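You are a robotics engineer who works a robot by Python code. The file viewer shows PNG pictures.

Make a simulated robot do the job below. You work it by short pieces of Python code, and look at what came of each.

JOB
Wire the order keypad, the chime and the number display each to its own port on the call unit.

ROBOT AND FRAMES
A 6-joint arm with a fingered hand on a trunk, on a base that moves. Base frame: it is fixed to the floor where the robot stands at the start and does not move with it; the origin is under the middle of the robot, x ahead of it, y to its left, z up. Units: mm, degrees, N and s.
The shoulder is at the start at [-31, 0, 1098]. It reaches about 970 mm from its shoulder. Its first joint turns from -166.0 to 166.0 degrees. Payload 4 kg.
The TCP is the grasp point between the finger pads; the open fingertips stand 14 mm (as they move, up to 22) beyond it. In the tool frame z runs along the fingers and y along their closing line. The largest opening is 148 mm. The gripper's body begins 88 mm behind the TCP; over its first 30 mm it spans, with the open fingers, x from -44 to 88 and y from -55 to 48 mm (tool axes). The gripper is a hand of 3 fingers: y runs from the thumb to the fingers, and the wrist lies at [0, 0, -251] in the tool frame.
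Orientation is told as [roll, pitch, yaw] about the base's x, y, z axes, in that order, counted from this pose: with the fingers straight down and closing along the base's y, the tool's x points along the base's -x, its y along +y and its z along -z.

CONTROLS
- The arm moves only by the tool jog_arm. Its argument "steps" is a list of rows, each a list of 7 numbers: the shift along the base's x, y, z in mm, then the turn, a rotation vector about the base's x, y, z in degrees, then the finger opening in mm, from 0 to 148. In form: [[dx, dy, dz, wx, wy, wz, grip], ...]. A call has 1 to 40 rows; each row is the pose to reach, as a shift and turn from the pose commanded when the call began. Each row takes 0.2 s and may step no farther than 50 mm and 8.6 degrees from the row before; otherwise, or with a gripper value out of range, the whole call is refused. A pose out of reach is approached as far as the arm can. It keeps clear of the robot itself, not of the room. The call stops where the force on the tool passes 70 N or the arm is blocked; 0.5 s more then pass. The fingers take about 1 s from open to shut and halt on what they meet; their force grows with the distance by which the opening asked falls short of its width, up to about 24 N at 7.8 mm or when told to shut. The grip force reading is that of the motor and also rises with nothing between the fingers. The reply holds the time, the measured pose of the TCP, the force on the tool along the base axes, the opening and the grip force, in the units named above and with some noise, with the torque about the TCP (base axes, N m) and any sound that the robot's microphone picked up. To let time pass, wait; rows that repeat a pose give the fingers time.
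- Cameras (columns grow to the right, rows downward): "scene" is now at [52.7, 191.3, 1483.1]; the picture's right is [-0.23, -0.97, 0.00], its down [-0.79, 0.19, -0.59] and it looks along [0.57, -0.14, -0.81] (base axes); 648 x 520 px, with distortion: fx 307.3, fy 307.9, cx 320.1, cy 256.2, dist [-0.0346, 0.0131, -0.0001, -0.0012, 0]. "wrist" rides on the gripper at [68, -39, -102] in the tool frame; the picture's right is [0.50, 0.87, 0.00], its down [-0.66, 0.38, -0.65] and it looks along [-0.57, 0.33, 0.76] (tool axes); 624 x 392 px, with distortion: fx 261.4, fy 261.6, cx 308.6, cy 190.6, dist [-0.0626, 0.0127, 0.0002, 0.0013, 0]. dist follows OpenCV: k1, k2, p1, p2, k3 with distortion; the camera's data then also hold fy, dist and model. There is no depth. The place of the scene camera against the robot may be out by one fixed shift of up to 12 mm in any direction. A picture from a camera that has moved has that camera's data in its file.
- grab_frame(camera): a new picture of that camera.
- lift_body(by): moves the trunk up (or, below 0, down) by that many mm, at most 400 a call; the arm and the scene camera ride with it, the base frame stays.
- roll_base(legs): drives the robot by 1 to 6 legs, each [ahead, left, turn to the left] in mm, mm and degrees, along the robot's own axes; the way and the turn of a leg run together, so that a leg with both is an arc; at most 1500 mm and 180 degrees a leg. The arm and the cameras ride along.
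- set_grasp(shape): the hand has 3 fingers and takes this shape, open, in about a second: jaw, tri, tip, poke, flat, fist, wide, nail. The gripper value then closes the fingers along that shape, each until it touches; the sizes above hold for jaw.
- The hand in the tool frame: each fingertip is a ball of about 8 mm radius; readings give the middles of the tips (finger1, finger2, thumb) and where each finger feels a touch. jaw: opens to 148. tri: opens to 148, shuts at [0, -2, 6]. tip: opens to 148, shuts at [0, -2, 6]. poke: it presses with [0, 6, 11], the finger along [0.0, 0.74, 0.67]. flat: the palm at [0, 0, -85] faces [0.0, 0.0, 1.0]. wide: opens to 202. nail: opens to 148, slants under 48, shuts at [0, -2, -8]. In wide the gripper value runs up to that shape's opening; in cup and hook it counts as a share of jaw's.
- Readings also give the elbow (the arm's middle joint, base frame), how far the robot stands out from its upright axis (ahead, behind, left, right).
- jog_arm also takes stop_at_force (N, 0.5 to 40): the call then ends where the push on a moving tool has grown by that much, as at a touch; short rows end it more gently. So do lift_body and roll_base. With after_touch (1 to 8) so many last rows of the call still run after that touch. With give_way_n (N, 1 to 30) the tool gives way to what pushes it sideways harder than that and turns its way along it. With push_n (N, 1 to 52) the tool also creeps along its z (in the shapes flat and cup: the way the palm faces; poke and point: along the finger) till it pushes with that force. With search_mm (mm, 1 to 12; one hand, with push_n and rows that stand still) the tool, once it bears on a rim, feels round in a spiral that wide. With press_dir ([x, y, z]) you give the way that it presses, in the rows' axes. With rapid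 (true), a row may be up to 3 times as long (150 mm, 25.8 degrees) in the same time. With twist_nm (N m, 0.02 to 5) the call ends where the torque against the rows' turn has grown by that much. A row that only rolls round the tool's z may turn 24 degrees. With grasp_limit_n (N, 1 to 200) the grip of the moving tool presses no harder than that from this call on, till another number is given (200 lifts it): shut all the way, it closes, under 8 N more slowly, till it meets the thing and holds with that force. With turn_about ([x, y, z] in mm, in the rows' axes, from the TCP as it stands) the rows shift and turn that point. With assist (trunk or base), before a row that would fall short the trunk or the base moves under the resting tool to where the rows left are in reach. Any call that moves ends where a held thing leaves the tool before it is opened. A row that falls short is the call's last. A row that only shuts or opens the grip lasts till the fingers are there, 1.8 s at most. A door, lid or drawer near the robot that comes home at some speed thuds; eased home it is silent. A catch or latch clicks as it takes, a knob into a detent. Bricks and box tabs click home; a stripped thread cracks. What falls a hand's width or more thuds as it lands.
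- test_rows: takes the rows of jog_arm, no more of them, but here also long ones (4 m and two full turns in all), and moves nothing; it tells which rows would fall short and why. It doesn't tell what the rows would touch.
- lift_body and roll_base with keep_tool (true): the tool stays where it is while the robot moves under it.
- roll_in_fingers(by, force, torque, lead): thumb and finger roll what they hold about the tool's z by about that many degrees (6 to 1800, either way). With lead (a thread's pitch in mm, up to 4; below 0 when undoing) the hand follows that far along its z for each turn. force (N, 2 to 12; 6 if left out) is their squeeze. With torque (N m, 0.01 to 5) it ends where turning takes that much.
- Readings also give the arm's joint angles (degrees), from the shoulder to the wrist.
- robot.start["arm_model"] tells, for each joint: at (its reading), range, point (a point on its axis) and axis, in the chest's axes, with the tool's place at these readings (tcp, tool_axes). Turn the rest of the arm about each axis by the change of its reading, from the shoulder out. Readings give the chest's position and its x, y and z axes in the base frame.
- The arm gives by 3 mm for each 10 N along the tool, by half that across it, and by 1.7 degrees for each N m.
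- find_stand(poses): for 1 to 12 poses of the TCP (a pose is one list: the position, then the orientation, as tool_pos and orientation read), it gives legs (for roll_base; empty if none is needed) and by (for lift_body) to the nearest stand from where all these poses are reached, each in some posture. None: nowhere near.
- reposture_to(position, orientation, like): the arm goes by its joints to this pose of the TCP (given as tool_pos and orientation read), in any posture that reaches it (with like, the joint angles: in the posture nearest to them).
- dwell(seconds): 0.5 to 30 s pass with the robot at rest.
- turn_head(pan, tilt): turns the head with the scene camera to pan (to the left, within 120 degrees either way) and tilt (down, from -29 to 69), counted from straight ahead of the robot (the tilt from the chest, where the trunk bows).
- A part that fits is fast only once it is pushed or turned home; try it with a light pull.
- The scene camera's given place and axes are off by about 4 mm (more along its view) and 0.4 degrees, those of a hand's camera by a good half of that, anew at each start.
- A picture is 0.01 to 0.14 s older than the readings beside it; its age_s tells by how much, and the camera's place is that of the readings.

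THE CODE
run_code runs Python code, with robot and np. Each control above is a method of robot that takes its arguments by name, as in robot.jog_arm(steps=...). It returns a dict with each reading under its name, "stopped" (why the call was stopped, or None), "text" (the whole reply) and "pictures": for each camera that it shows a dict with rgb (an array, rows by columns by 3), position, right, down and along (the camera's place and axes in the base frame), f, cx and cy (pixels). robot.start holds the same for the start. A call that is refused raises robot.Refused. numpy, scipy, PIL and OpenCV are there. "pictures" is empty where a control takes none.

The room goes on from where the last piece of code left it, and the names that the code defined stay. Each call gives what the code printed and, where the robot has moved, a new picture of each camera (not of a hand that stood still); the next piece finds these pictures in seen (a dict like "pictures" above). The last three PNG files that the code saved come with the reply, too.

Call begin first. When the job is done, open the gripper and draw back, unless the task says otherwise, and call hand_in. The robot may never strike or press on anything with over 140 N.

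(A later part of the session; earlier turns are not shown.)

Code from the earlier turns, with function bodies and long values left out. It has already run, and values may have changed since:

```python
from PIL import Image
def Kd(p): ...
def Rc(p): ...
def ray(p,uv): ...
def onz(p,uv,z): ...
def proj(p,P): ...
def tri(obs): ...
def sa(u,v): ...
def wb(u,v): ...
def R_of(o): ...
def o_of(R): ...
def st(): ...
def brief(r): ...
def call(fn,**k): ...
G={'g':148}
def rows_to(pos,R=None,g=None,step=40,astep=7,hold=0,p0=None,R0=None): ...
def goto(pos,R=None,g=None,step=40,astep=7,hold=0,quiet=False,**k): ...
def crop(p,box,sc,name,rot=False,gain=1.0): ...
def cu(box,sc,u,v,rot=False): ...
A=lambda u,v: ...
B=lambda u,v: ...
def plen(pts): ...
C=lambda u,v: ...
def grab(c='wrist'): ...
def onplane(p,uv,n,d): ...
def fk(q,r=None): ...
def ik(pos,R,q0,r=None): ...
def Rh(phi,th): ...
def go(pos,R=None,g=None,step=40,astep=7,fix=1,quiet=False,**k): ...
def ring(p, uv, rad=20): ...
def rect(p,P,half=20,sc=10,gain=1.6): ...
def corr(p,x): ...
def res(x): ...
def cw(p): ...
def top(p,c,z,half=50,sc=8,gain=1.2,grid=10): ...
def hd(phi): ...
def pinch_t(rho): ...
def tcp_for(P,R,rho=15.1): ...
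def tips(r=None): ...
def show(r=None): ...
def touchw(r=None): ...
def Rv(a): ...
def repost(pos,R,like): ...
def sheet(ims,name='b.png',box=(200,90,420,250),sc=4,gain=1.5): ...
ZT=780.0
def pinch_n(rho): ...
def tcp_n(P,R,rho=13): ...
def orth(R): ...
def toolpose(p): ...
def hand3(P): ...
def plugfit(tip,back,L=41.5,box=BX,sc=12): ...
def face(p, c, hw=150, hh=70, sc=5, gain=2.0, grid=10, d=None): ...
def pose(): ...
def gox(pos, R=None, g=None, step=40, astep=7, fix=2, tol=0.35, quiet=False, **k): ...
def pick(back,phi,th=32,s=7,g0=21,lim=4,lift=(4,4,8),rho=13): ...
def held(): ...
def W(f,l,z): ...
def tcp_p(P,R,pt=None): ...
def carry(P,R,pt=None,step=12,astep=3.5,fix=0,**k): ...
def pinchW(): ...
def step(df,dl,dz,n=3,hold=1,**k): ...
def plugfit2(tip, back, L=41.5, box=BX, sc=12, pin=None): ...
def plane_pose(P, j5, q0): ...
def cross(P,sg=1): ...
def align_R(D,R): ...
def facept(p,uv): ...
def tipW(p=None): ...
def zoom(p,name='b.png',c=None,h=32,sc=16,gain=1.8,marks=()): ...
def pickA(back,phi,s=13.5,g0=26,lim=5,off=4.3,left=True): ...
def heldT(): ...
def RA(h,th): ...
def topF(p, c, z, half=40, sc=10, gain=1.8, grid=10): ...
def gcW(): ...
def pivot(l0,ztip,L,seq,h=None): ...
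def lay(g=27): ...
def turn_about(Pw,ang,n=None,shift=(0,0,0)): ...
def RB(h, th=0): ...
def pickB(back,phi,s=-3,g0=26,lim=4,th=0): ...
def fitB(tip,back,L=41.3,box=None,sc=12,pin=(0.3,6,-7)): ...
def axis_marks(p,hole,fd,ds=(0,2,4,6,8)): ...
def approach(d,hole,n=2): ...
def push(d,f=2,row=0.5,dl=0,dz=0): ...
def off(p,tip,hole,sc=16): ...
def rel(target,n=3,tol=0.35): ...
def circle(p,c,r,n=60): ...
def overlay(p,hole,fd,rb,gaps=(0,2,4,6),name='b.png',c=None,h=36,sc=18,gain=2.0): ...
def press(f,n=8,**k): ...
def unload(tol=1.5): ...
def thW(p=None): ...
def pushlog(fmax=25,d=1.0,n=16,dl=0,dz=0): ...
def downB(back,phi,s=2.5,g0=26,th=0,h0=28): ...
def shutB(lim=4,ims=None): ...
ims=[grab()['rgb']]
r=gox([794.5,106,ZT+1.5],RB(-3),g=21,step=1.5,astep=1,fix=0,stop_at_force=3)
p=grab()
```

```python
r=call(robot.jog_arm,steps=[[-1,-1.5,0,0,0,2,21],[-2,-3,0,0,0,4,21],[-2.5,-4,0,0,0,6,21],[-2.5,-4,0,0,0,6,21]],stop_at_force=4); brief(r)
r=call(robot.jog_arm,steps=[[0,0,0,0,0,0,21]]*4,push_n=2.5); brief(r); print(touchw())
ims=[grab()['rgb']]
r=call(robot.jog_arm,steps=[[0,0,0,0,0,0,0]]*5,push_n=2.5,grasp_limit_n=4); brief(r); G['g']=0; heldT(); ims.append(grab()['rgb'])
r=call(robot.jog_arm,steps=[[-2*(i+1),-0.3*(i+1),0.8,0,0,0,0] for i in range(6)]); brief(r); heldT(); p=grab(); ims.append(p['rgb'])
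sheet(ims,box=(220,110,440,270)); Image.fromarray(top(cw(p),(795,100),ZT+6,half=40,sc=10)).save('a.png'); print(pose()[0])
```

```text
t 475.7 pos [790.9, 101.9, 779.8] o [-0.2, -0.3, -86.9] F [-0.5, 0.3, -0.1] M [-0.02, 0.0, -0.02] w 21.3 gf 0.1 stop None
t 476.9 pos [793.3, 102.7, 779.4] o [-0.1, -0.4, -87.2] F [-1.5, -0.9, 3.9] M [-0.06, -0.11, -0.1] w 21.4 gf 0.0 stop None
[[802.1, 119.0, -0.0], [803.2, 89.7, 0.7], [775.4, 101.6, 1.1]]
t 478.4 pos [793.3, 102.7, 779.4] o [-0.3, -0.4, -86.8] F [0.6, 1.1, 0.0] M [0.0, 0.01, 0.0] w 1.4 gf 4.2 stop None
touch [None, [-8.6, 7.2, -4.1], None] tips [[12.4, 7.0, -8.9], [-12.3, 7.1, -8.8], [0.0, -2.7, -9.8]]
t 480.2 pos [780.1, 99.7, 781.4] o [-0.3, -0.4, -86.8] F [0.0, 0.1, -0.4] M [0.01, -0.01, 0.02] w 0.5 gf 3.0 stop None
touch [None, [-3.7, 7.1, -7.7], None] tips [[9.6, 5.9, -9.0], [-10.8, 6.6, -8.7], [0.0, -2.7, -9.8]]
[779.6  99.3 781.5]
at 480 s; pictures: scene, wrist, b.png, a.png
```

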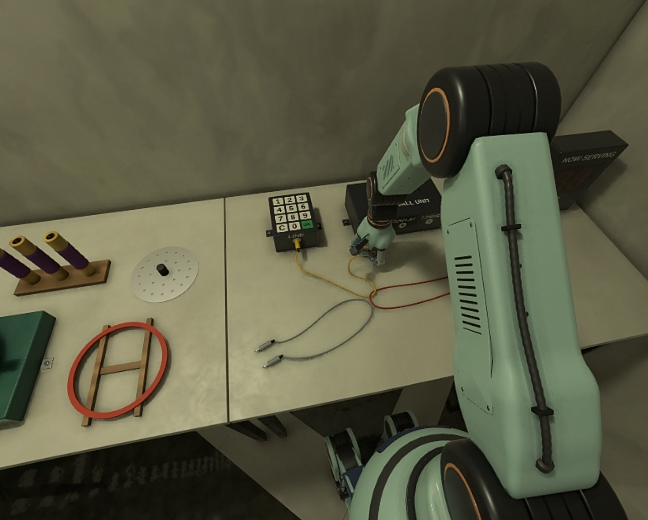

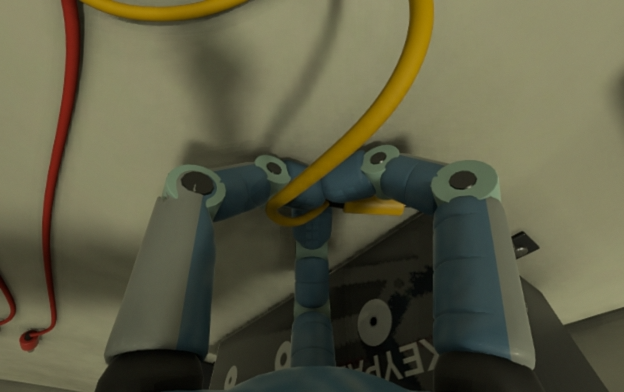

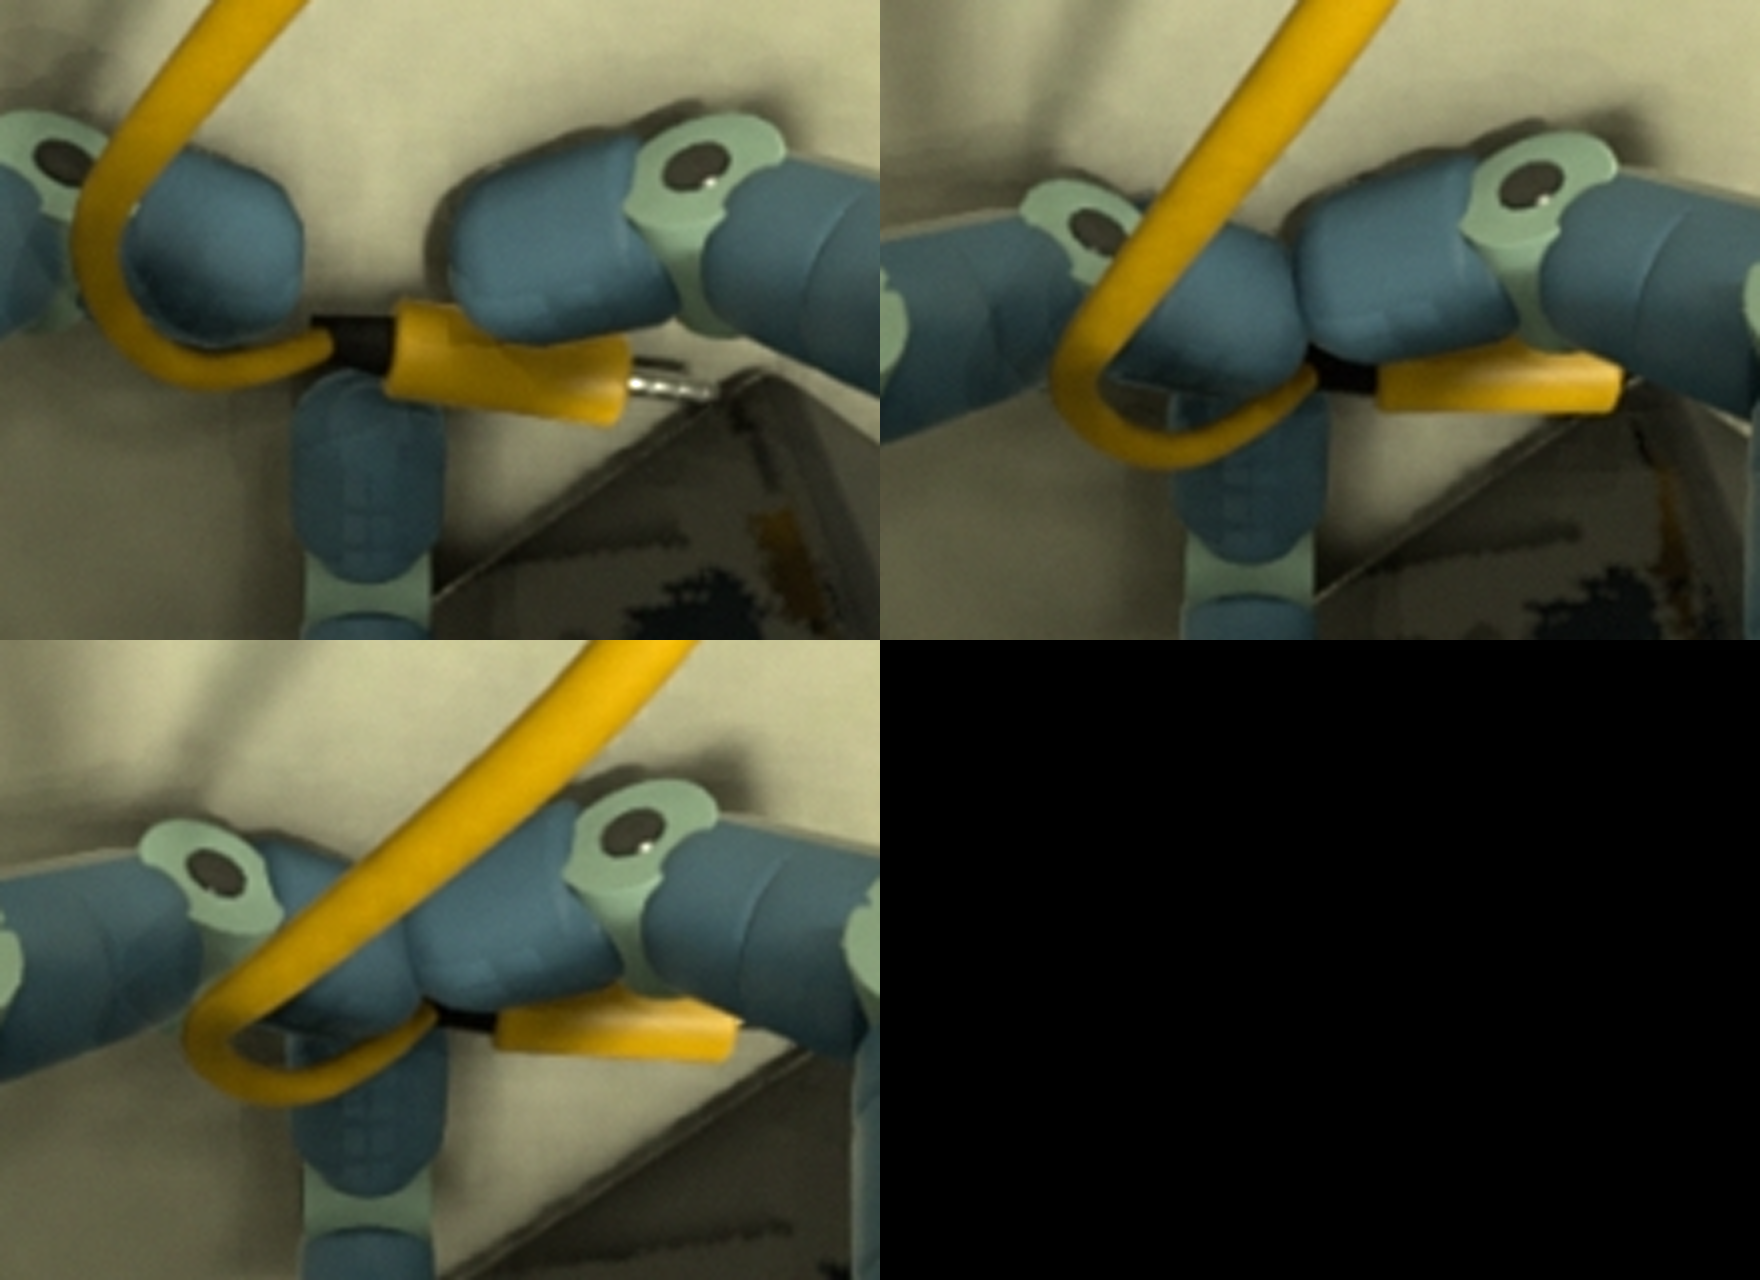

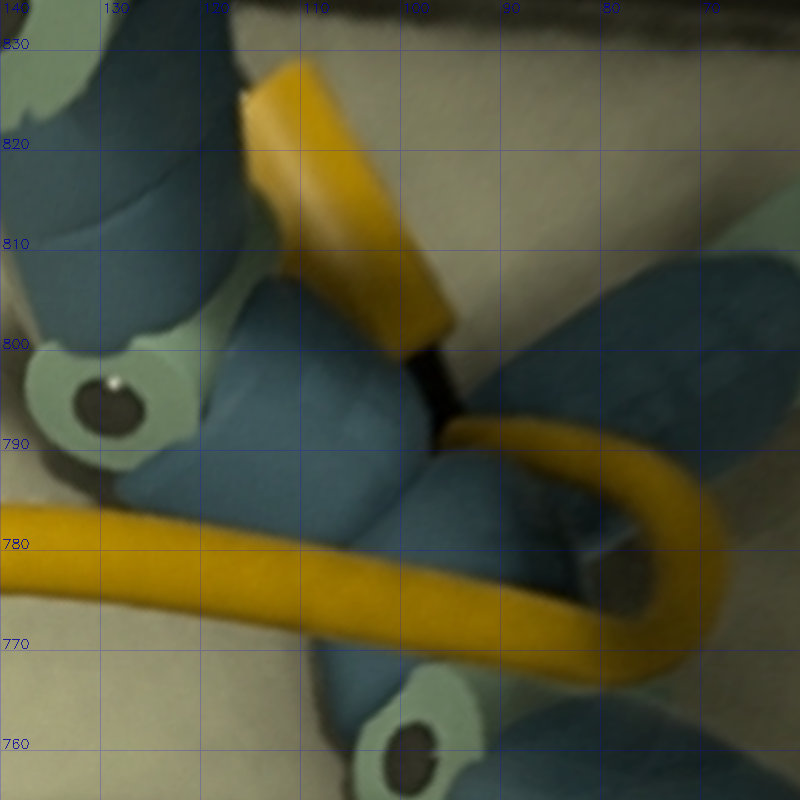

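```python
rows=[[-2.5*(i+1),-3.0*(i+1),0,0,0,-0.6*(i+1),0] for i in range(10)]+[[-25-2.5*(i+1),-30+0.3*(i+1),0,0,0,-6,0] for i in range(8)]
r=call(robot.jog_arm,steps=rows,stop_at_force=4); brief(r); heldT(); p0=grab()
r=call(robot.jog_arm,steps=[[0,0,0,0,0,0,30]]*3); G['g']=30
r=call(robot.jog_arm,steps=[[-4,0,1,0,0,0,34],[-10,0,3,0,0,0,40],[-14,0,10,0,0,0,44],[-14,0,25,0,0,0,50],[-10,0,45,0,0,0,60],[-10,0,45,0,0,0,60]]); G['g']=60; brief(r)
p1=grab()
Image.fromarray(np.hstack([top(cw(q),(755,80),ZT+6,half=55,sc=7) for q in (p0,p1)])).save('a.png')
```

```text
t 484.2 pos [735.2, 71.1, 779.9] o [-0.1, -0.1, -92.8] F [-0.1, 0.5, -0.4] M [-0.03, 0.01, -0.01] w 0.5 gf 2.7 stop None
touch [None, [-3.5, 8.3, -7.8], None] tips [[9.6, 5.9, -9.0], [-10.8, 6.6, -8.7], [0.0, -2.7, -9.8]]
t 487.5 pos [727.6, 71.7, 825.3] o [-0.1, -0.1, -92.8] F [-0.3, -0.4, -0.2] M [0.01, 0.0, 0.03] w 59.3 gf 0.1 stop None
at 487 s; pictures: scene, wrist, a.png
```

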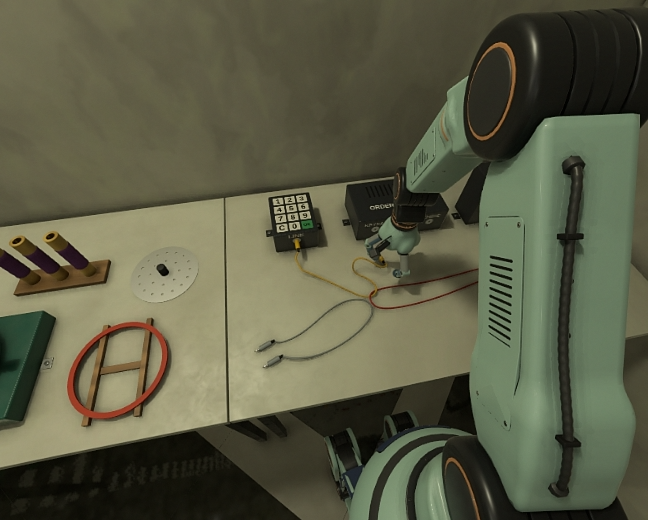

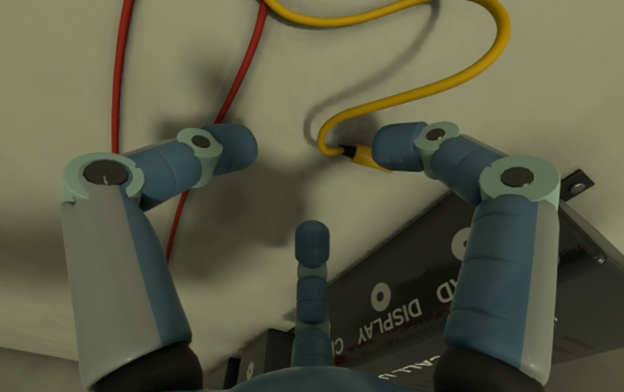

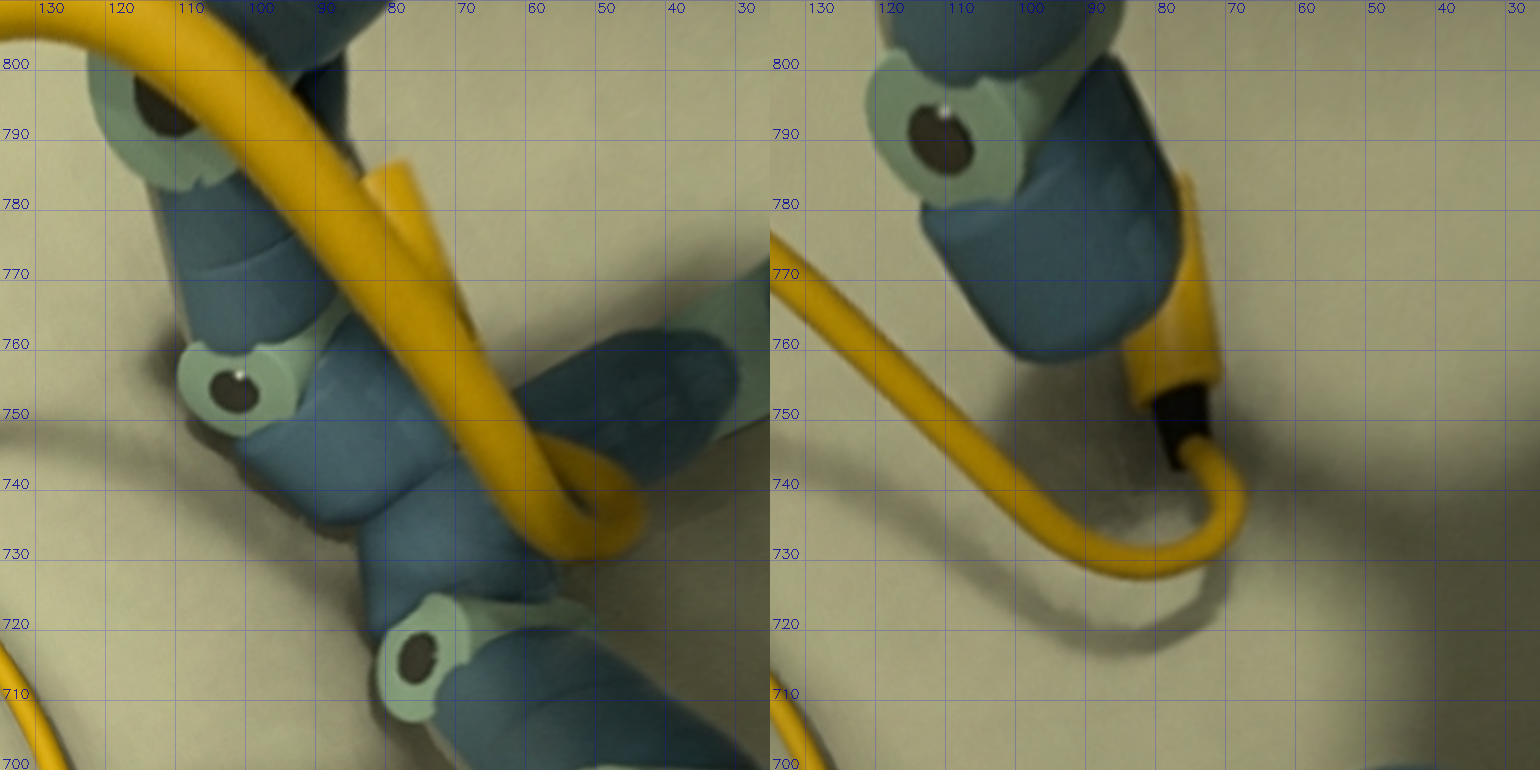

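```python
r=gox([745,5,ZT+75],RB(-3),g=80,fix=0); pa=grab()
r=gox([725,40,ZT+75],RB(-3),g=80,fix=0); pb=grab()
r=gox([760,110,ZT+75],RB(-3),g=80,fix=0); pc=grab()
Image.fromarray(np.hstack([top(cw(q),(750,85),ZT+6,half=50,sc=6) for q in (pa,pb,pc)])).save('a.png')
for q in (pa,pb,pc,p1): print(cw(q)['position'])
```

```text
err [2.77, -2.46, 2.22] ang 0.26 n 0 F [-0.4, 0.2, 0.1] w 80.1 gf 0.0 None
err [-2.76, 1.59, 0.1] ang 0.45 n 0 F [0.0, 0.2, -0.8] w 80.2 gf 0.0 None
err [1.44, -0.65, 0.15] ang 0.36 n 0 F [-0.2, 0.1, -0.1] w 80.2 gf 0.0 None
[710.   73.2 957.8]
[684.6 113.3 955. ]
[723.  180.  955.5]
[688.6 143.8 925.6]
at 490 s; pictures: scene, wrist, a.png
```

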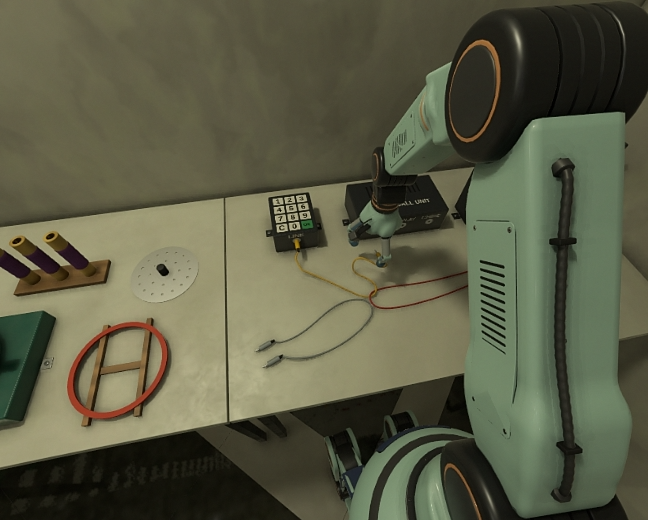

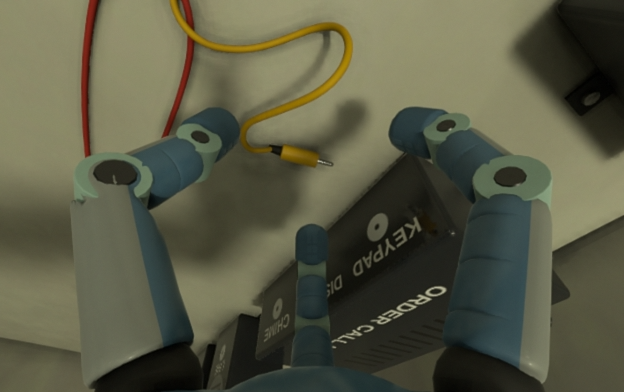

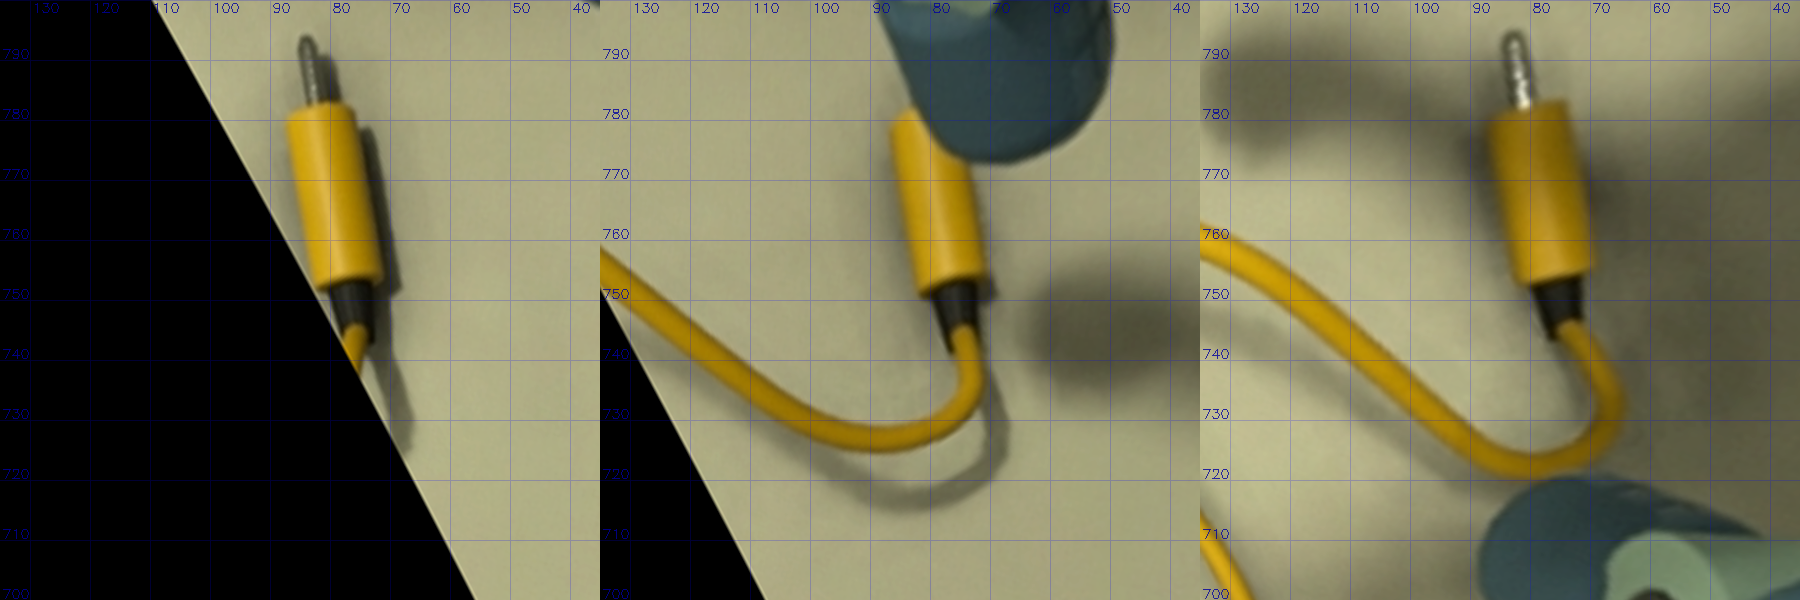

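```python
B0=np.array([752.5,77.0,ZT]); h=9.5
c=B0-24*hd(h); R=RB(h)
r=gox(c+[0,0,45],R,g=30,fix=0)
r=gox(c+[0,0,8],R,g=30,step=10,fix=1,tol=.8)
r=call(robot.jog_arm,steps=[[0,0,-1.5*(i+1),0,0,0,30] for i in range(9)],stop_at_force=3); brief(r)
r=gox(B0-15*hd(h)+[0,0,2],R,g=30,step=2,fix=0,stop_at_force=3)
ims=[grab()['rgb']]
r=call(robot.jog_arm,steps=[[0,0,0,0,0,0,12]]*2); G['g']=12; brief(r); heldT(); p=grab(); ims.append(p['rgb'])
sheet(ims,box=(220,110,440,270)); Image.fromarray(top(cw(p),(765,78),ZT+6,half=40,sc=10)).save('a.png'); print(pose()[0])
```

```text
err [0.97, -1.21, -4.18] ang 0.28 n 0 F [0.2, -0.1, -0.5] w 31.6 gf 2.6 None
err [-0.69, -0.36, 1.04] ang 0.41 n 1 F [-0.3, -0.9, 0.3] w 30.2 gf 0.1 None
t 495.1 pos [728.5, 73.2, 779.6] o [0.1, 0.3, -80.1] F [-0.5, 0.5, 0.5] M [0.02, 0.01, -0.03] w 29.8 gf 0.0 stop stopped in row 7: the force on the tool changed by as much as was asked; the commanded pose now lies on the row's line, as far along as the tool got
err [0.86, -1.52, 0.14] ang 0.44 n 0 F [-1.0, 0.1, 0.0] w 29.8 gf 0.1 None
t 498.1 pos [739.1, 75.1, 781.7] o [0.2, -0.4, -80.6] F [1.0, -0.5, 0.9] M [0.02, 0.02, 0.01] w 11.4 gf 0.1 stop None
touch None tips [[11.5, 5.9, -7.4], [-12.0, 6.7, -8.7], [-0.3, -14.1, -7.7]]
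[738.6  73.  782.2]
at 498 s; pictures: scene, wrist, b.png, a.png
```

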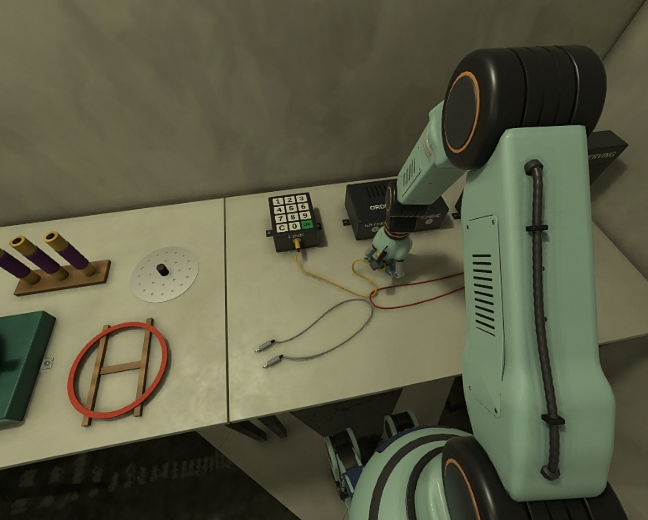

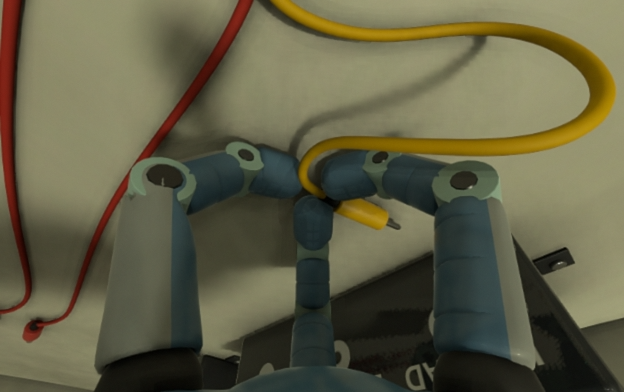

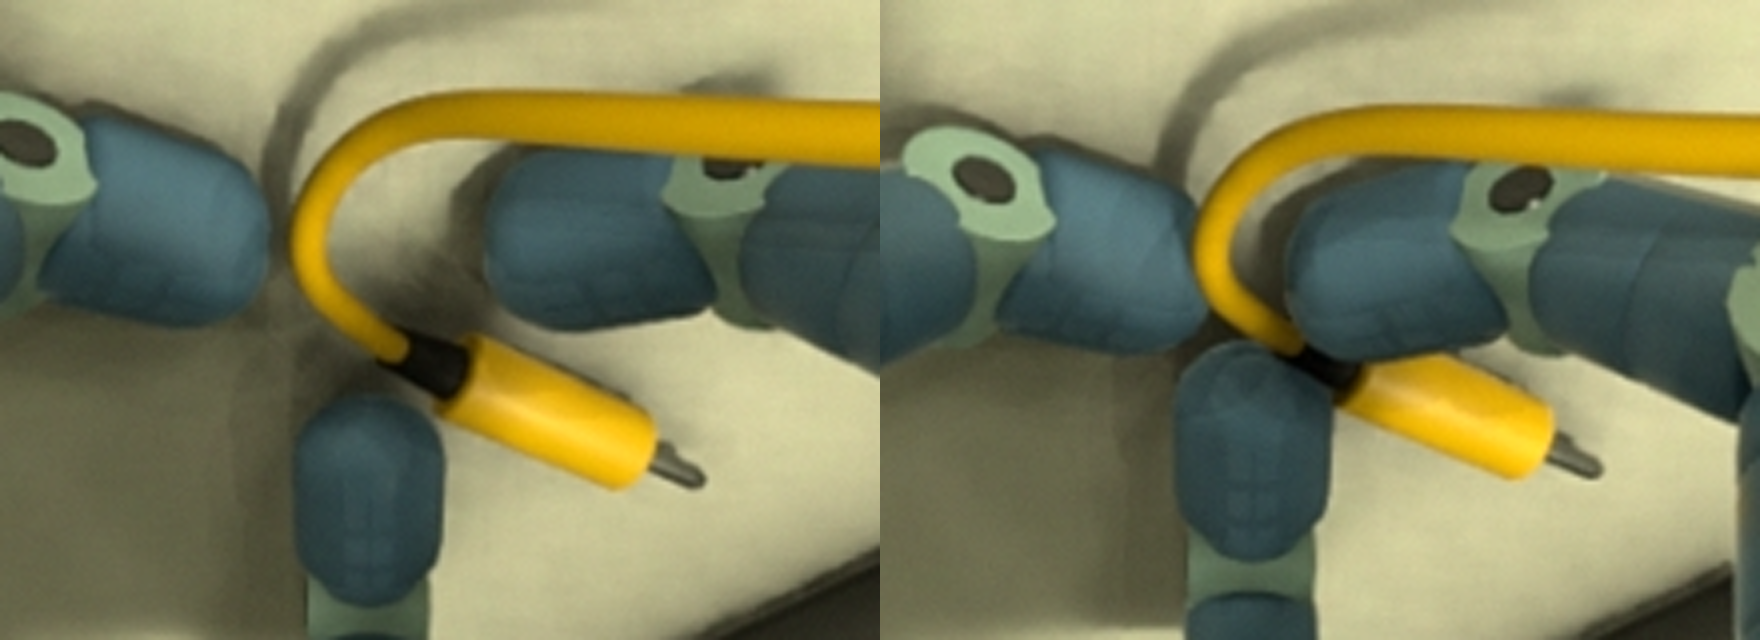

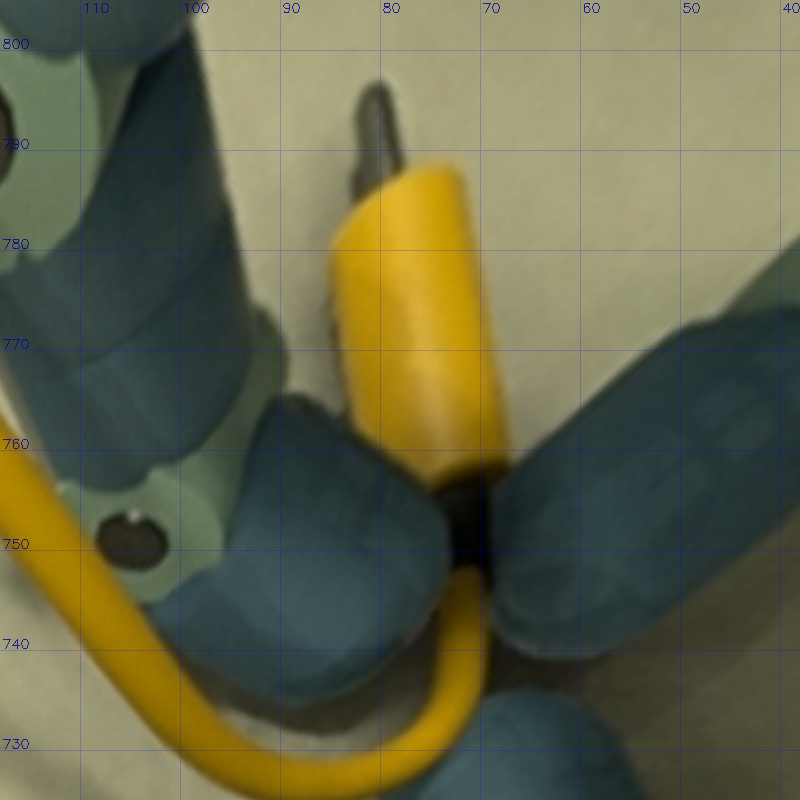

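```python
r=gox([748,75,ZT+1.8],RB(7),g=12,step=1.5,astep=1,fix=0,stop_at_force=3); ims=[grab()['rgb']]
r=gox([764,75.5,ZT+1.8],RB(0),g=12,step=1.5,astep=1,fix=0,stop_at_force=3); ims.append(grab()['rgb'])
r=gox([779,74.5,ZT+1.8],RB(-5),g=12,step=1.5,astep=1,fix=0,stop_at_force=3); p=grab(); ims.append(p['rgb'])
sheet(ims,box=(220,110,440,270)); Image.fromarray(top(cw(p),(800,75),ZT+6,half=40,sc=10)).save('a.png'); print(pose()[0])
```

```text
err [-0.29, 2.93, 0.49] ang 0.41 n 0 F [0.2, 0.6, 0.4] w 11.5 gf 0.1 None
err [-0.39, -1.94, -0.08] ang 0.46 n 0 F [-0.3, -0.2, 1.1] w 11.8 gf 0.0 None
err [-0.71, 2.19, -1.85] ang 0.46 n 0 F [0.5, 0.3, -0.6] w 11.9 gf 0.1 None
[778.2  76.6 780. ]
at 505 s; pictures: scene, wrist, b.png, a.png
```

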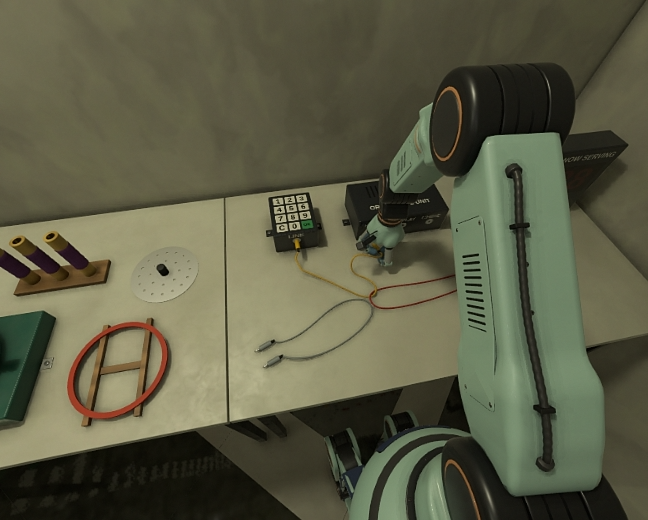

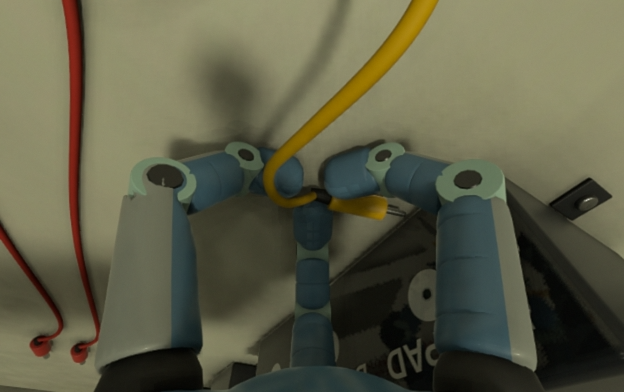

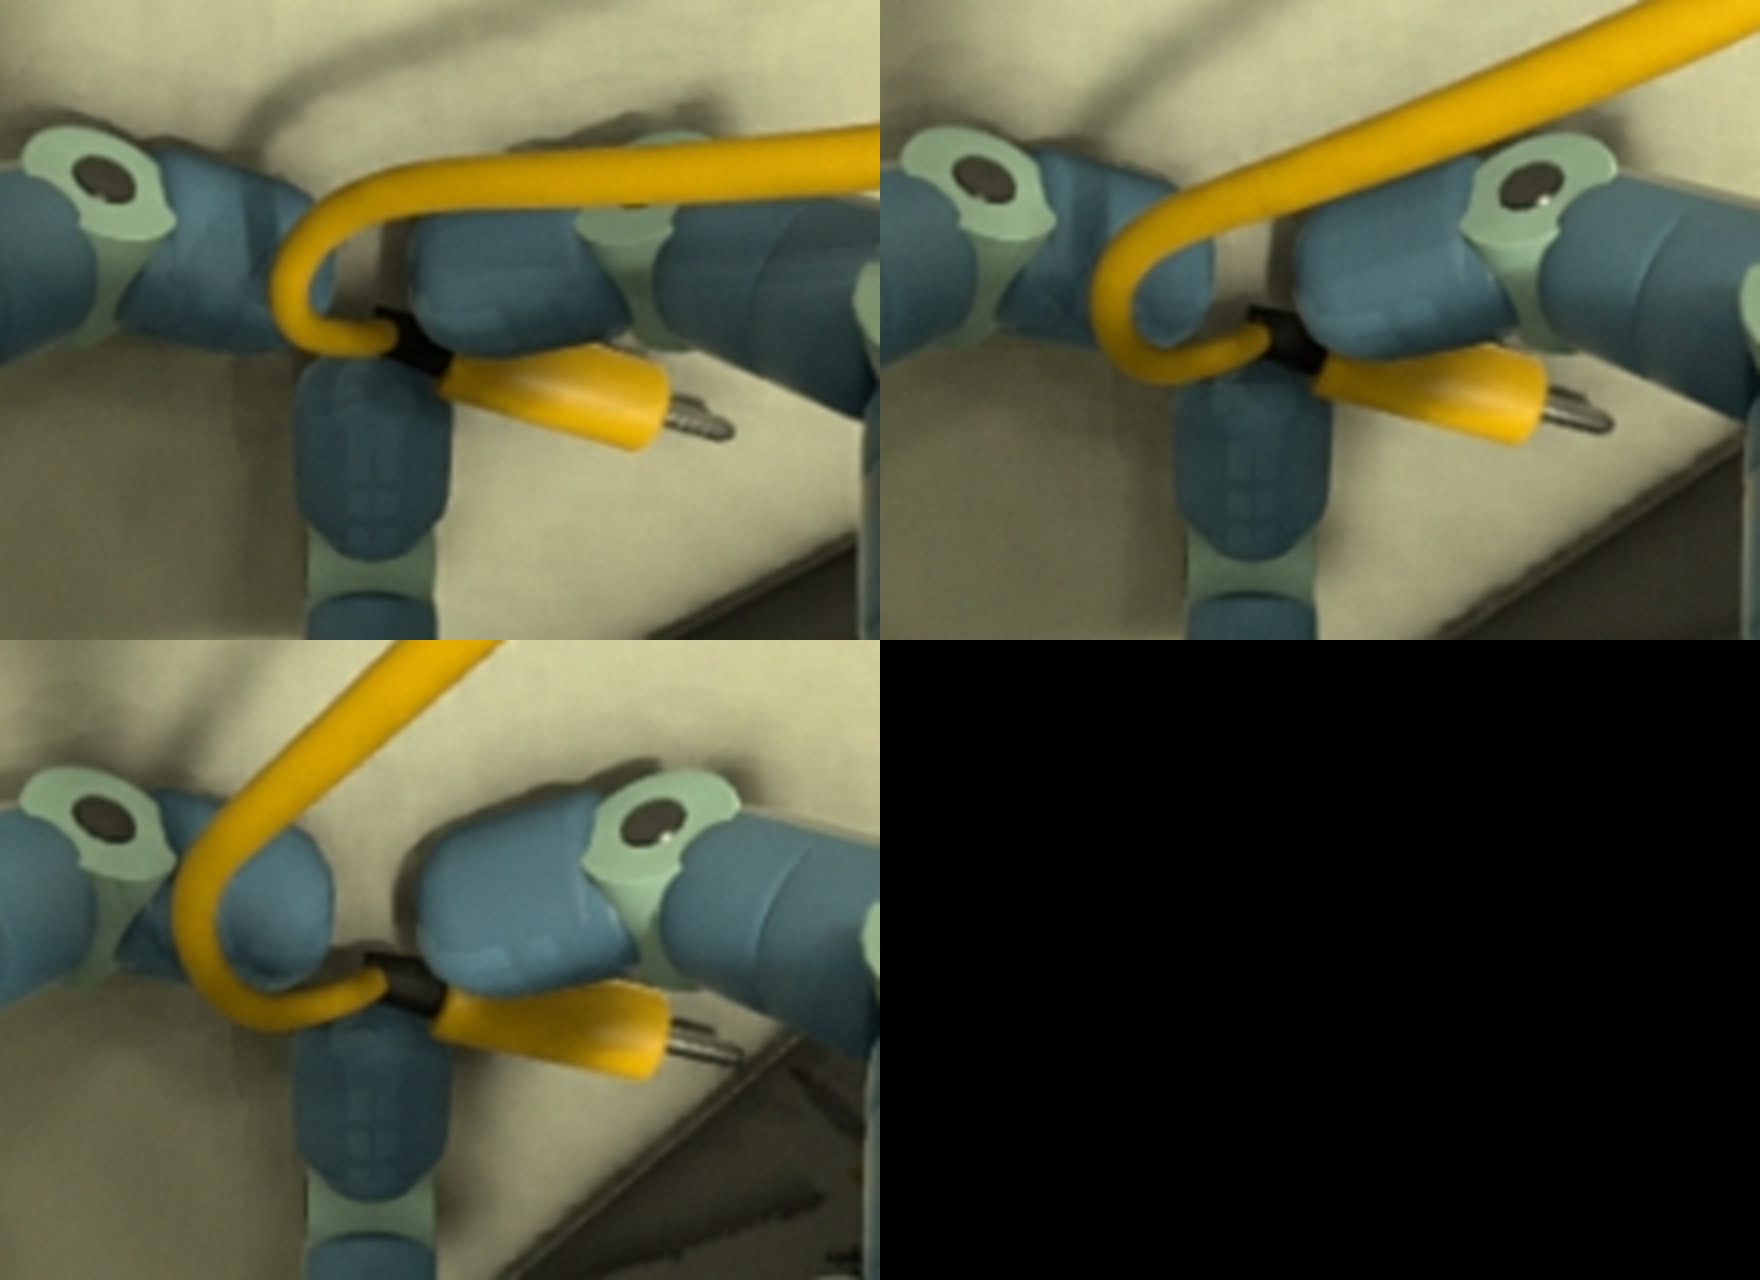

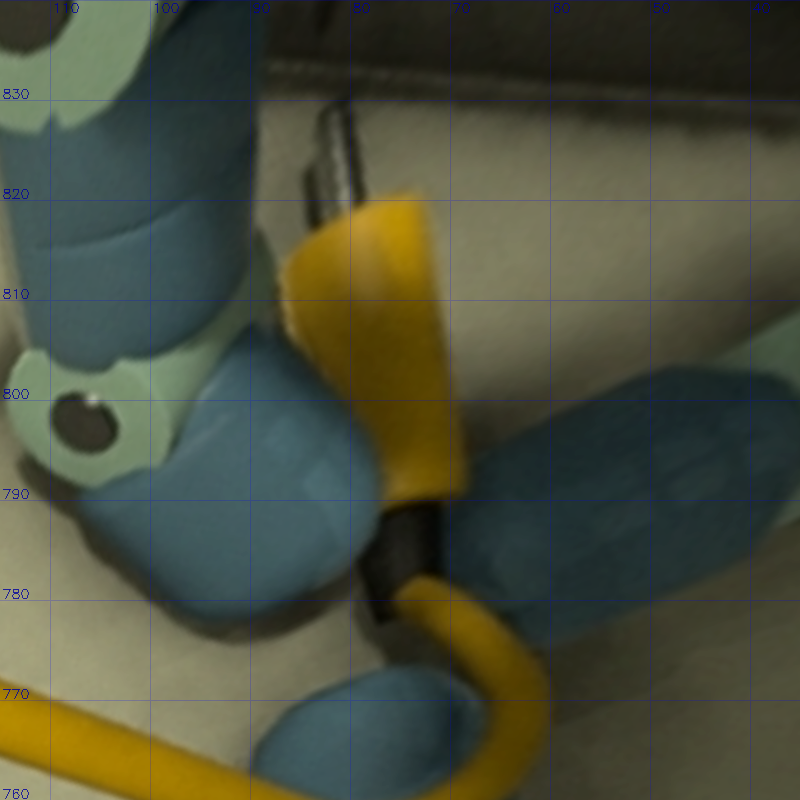

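```python
r=gox([779,76,ZT+2.8],RB(4,6),g=12,step=1.5,astep=2,fix=0,stop_at_force=3); ims=[grab()['rgb']]
r=gox([787,77.5,ZT+2.8],RB(4,6),g=12,step=.7,astep=1,fix=0,stop_at_force=1.5); heldT(); ims.append(grab()['rgb'])
r=call(robot.jog_arm,steps=[[0,0,0,0,0,0,17.5]]*2); G['g']=17.5; brief(r); heldT(); ims.append(grab()['rgb'])
r=call(robot.jog_arm,steps=[[0.7*(i+1),0.05*(i+1),0,0,0,0,17.5] for i in range(6)],stop_at_force=2); brief(r); heldT(); p=grab(); ims.append(p['rgb'])
sheet(ims,box=(220,110,440,270)); Image.fromarray(top(cw(p),(803,78),ZT+6,half=40,sc=10)).save('a.png'); print(pose()[0])
```

```text
err [-0.24, -1.7, 0.01] ang 0.44 n 0 F [-0.3, 0.8, 0.0] w 11.8 gf 0.2 None
err [1.12, -0.89, 0.73] ang 0.30 n 0 F [0.2, -0.7, -0.5] w 11.8 gf 0.1 None
touch None tips [[12.5, 7.0, -7.9], [-12.0, 6.7, -8.7], [-0.3, -14.1, -7.7]]
t 510.7 pos [788.7, 77.7, 782.6] o [6.2, 0.2, -85.8] F [-0.2, 0.1, -0.2] M [-0.03, 0.0, 0.01] w 15.5 gf 0.0 stop None
touch None tips [[13.9, 8.1, -8.2], [-14.5, 8.0, -7.7], [0.2, -16.2, -7.4]]
t 512.3 pos [793.3, 78.8, 783.6] o [6.2, 0.2, -85.9] F [-0.6, 1.3, -1.0] M [-0.02, -0.03, 0.0] w 15.5 gf 0.0 stop None
touch None tips [[13.9, 8.1, -8.2], [-14.5, 8.0, -7.7], [0.0, -17.2, -7.5]]
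[792.   79.3 785.3]
at 512 s; pictures: scene, wrist, b.png, a.png
```

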